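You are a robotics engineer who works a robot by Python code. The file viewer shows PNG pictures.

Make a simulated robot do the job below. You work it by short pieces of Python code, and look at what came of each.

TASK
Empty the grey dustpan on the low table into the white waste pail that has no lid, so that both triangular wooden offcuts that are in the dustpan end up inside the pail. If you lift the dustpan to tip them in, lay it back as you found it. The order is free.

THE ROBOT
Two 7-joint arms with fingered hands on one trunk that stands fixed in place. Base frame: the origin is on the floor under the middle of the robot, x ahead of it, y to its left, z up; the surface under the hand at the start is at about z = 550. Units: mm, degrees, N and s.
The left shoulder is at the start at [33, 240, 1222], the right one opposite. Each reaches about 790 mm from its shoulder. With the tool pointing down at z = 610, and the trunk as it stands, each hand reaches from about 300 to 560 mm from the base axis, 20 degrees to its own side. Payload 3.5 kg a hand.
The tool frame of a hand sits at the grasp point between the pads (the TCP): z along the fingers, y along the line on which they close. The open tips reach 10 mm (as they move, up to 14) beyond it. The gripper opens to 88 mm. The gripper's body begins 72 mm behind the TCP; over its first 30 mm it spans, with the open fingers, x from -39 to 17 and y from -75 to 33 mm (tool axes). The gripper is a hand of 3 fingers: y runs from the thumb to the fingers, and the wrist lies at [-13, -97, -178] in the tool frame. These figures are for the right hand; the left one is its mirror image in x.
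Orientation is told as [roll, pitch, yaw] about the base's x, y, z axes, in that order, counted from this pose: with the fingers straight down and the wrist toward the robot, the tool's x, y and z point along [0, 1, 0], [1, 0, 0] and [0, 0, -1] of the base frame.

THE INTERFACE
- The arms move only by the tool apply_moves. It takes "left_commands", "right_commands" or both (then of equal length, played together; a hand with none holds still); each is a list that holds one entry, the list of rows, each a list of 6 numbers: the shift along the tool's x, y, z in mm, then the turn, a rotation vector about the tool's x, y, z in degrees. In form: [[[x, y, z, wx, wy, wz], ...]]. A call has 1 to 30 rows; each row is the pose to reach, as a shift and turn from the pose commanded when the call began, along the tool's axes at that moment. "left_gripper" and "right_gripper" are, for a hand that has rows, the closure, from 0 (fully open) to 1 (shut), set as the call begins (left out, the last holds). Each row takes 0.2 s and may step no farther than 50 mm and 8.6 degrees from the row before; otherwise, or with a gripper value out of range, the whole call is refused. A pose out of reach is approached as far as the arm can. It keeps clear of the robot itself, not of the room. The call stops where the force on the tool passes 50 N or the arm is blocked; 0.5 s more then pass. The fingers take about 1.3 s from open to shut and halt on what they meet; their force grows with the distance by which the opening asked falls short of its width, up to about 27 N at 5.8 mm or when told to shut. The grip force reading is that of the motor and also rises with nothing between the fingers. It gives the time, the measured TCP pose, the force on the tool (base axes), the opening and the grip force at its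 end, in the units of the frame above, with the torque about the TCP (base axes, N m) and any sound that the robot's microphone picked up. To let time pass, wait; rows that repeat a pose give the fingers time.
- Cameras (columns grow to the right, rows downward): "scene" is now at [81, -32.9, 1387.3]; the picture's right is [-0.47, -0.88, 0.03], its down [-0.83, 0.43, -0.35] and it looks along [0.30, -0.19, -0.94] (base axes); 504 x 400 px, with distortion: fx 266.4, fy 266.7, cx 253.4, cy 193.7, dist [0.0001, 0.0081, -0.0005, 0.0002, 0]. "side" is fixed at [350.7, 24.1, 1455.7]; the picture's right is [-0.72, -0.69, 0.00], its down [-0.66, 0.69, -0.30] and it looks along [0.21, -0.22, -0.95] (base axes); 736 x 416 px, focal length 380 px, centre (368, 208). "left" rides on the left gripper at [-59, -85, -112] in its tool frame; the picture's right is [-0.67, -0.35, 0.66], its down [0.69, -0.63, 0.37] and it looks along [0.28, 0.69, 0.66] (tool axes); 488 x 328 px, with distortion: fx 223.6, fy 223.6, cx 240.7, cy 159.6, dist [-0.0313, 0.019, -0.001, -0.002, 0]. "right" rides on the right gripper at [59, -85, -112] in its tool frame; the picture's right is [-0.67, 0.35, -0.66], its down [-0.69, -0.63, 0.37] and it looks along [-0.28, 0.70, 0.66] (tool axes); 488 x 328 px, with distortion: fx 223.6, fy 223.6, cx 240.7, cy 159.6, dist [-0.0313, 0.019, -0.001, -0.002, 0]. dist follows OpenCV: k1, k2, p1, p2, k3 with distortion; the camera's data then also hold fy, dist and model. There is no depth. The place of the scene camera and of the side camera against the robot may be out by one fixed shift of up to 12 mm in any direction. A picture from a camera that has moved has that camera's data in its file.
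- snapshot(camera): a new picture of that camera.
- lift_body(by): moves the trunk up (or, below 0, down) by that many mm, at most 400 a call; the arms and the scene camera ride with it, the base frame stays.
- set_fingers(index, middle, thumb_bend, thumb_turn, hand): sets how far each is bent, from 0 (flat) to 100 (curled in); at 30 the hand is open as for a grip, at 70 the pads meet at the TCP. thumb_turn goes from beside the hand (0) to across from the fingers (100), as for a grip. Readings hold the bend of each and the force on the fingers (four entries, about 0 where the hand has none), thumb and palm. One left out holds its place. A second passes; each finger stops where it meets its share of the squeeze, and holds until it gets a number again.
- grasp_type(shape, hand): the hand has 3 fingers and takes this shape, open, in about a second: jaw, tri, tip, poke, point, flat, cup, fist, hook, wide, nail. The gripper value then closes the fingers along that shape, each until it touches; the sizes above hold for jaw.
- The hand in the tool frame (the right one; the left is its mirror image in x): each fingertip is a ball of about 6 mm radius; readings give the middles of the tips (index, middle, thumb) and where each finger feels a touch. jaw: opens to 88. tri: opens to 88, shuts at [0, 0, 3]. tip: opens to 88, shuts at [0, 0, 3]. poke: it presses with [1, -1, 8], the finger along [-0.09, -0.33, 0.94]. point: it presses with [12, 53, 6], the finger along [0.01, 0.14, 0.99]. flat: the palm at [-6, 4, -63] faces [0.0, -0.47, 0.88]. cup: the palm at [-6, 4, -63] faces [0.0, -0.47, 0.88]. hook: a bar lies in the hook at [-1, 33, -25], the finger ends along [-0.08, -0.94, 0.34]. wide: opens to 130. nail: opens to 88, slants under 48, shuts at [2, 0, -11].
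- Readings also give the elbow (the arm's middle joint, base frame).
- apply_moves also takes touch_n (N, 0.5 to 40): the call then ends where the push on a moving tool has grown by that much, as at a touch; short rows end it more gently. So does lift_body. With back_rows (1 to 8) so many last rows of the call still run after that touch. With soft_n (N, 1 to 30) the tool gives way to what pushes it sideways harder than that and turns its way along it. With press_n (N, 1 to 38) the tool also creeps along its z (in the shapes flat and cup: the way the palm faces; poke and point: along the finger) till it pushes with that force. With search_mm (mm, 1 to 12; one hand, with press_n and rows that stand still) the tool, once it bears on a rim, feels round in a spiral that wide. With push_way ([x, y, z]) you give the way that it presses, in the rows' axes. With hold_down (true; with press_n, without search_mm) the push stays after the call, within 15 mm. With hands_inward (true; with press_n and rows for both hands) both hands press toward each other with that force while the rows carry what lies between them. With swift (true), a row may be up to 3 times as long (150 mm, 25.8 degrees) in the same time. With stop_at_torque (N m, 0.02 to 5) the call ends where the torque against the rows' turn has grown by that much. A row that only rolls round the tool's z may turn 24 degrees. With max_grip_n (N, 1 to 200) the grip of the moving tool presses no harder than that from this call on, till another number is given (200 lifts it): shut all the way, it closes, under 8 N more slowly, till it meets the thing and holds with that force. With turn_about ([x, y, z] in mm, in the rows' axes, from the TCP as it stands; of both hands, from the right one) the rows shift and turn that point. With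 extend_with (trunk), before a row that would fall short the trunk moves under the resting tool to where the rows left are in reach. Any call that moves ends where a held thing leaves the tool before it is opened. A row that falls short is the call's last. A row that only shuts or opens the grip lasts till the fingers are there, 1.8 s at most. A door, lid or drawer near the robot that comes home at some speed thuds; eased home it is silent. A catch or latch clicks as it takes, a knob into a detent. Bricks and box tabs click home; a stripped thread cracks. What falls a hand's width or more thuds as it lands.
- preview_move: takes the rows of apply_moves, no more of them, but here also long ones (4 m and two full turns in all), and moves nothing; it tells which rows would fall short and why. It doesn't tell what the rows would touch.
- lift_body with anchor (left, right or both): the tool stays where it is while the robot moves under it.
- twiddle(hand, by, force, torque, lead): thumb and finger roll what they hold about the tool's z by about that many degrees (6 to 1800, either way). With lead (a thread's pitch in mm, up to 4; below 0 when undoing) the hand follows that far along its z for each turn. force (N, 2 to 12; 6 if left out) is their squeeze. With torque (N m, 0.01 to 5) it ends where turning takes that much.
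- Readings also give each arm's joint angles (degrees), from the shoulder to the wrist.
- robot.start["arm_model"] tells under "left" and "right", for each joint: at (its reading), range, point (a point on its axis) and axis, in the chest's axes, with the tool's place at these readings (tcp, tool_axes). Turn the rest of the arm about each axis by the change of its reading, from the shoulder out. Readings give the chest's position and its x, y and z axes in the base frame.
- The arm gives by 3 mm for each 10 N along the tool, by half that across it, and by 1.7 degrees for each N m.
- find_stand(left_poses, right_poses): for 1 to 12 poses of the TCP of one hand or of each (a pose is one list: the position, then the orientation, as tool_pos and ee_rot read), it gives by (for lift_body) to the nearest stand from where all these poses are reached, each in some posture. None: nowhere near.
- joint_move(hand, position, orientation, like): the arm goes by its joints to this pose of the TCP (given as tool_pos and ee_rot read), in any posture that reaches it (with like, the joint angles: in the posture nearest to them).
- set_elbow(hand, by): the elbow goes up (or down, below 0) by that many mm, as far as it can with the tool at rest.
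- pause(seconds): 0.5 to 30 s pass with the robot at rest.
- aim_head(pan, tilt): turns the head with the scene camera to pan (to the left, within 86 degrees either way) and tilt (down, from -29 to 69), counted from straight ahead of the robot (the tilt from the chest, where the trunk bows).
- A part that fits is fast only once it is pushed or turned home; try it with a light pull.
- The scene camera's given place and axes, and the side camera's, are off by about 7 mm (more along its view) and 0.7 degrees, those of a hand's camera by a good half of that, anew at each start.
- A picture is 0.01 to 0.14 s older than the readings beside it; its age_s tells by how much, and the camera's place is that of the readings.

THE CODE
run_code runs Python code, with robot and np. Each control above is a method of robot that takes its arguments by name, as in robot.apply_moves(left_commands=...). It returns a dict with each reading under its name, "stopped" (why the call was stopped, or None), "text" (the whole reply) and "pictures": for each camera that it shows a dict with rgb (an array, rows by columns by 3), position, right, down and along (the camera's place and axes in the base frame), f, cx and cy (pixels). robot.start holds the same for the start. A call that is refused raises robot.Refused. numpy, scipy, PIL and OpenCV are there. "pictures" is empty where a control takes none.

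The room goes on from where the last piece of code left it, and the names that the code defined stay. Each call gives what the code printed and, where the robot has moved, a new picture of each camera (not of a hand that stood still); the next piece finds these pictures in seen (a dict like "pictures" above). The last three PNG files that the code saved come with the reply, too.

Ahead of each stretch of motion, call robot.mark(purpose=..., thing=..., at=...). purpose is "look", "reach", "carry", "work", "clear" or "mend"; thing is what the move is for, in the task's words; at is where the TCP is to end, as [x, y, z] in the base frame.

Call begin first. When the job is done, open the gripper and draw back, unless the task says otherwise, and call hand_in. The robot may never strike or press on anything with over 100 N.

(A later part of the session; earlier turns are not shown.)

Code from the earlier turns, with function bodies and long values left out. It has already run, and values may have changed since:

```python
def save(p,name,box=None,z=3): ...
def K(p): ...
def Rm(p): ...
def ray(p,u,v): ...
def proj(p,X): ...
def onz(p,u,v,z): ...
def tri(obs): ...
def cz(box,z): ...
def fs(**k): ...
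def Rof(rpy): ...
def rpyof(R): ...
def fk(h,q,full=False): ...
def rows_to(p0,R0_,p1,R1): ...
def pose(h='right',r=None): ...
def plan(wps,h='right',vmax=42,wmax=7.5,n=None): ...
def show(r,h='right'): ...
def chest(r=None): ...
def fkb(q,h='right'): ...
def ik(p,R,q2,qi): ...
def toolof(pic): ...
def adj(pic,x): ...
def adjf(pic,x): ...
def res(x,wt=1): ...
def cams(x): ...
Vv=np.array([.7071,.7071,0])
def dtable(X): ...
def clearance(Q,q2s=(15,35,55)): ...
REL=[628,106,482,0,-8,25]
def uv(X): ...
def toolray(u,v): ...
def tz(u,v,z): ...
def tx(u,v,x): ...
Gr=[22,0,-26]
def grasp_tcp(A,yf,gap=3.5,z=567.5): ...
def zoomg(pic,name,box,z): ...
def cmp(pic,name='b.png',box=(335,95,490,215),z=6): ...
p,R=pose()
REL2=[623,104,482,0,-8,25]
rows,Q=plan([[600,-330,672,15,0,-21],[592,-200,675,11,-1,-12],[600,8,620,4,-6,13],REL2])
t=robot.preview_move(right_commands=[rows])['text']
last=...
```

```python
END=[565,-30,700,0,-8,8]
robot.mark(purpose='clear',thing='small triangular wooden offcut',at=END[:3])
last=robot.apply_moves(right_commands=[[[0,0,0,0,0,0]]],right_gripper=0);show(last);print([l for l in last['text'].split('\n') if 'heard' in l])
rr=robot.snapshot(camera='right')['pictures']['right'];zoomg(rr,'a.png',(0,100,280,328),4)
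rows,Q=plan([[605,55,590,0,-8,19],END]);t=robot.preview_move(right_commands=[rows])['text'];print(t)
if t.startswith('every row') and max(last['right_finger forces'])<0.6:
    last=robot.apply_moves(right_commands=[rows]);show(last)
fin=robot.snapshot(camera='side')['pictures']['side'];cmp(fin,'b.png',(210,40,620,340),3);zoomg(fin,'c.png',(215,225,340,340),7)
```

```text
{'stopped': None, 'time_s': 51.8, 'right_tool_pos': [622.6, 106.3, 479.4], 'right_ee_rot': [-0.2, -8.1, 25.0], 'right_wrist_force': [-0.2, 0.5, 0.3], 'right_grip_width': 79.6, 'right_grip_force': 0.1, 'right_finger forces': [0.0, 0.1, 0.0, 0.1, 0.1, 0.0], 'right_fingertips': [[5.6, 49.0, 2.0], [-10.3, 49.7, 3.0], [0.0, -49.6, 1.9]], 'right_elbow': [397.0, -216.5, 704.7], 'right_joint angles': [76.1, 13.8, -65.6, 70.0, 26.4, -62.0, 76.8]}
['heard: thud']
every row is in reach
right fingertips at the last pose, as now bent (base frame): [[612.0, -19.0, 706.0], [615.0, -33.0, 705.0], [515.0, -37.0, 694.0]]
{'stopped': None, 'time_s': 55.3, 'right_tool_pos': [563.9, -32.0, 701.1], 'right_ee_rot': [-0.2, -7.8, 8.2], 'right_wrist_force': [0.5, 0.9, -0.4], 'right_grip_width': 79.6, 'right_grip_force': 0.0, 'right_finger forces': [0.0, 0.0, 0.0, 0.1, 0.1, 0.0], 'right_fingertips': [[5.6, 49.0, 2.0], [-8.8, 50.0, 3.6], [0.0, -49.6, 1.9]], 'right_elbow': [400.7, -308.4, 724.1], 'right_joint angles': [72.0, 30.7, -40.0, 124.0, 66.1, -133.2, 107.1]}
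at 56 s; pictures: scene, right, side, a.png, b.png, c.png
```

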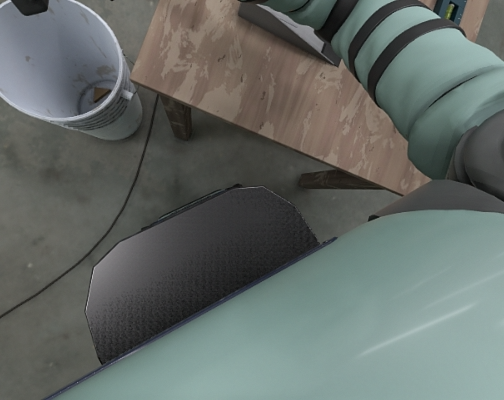

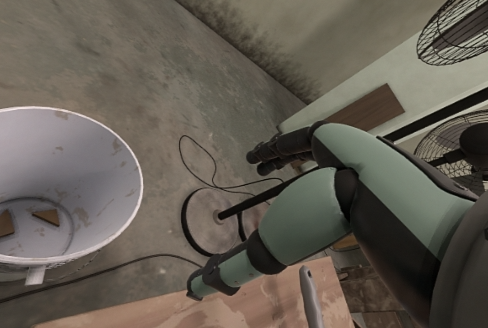

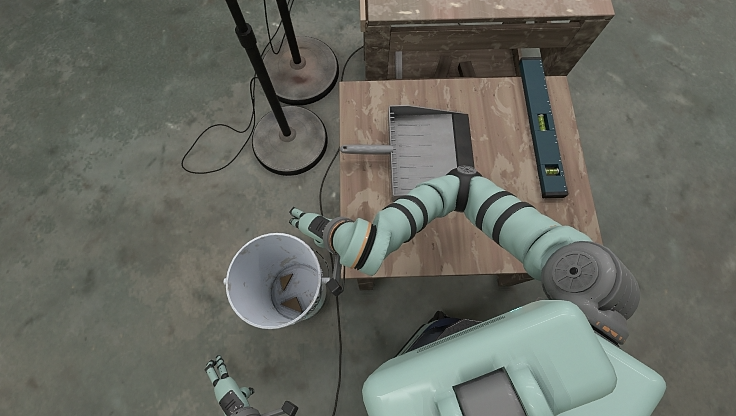

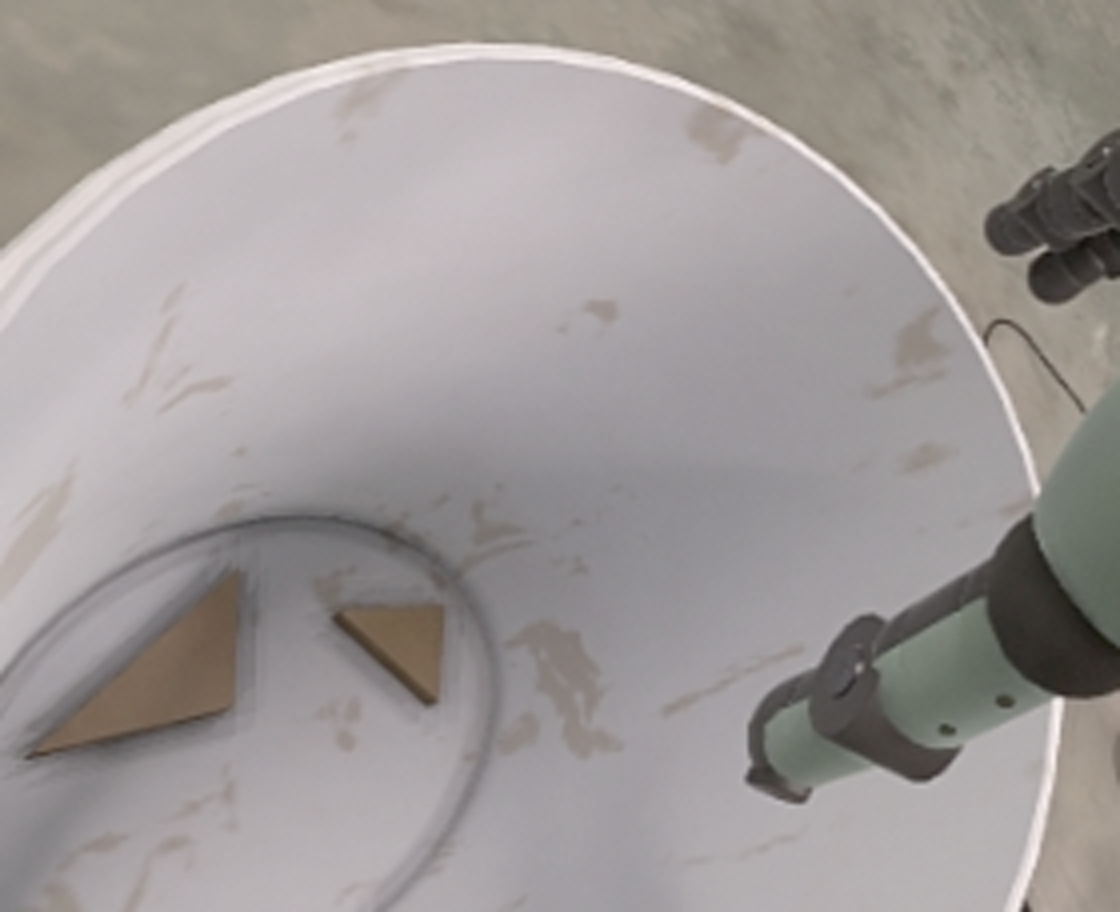

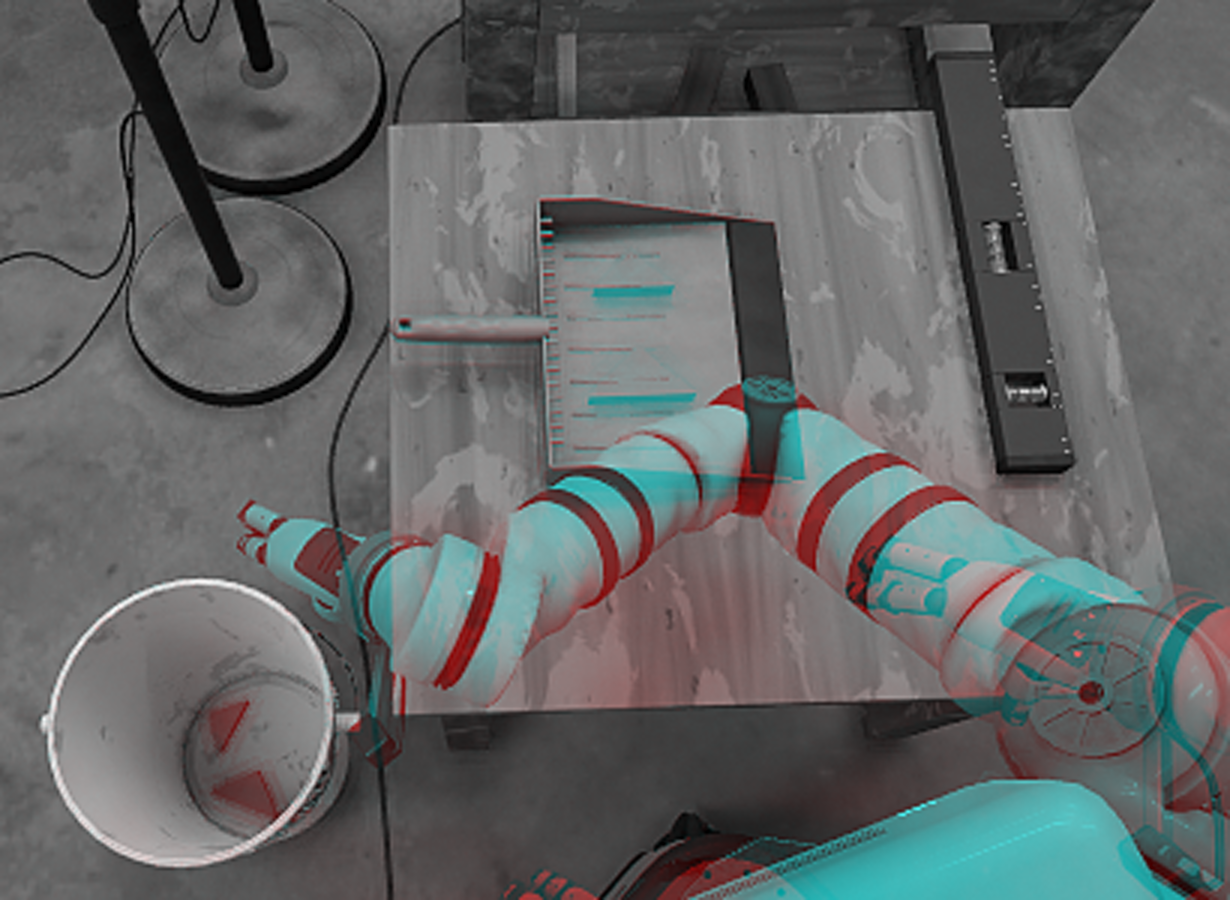

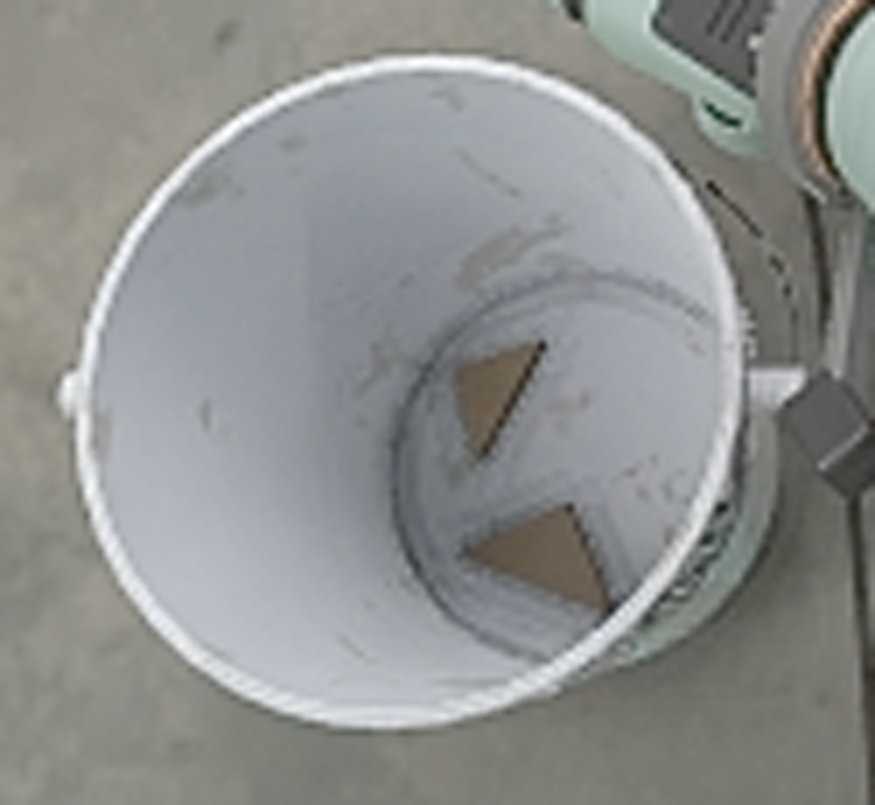

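Request:
hand_in()

```text
Handed in.
```

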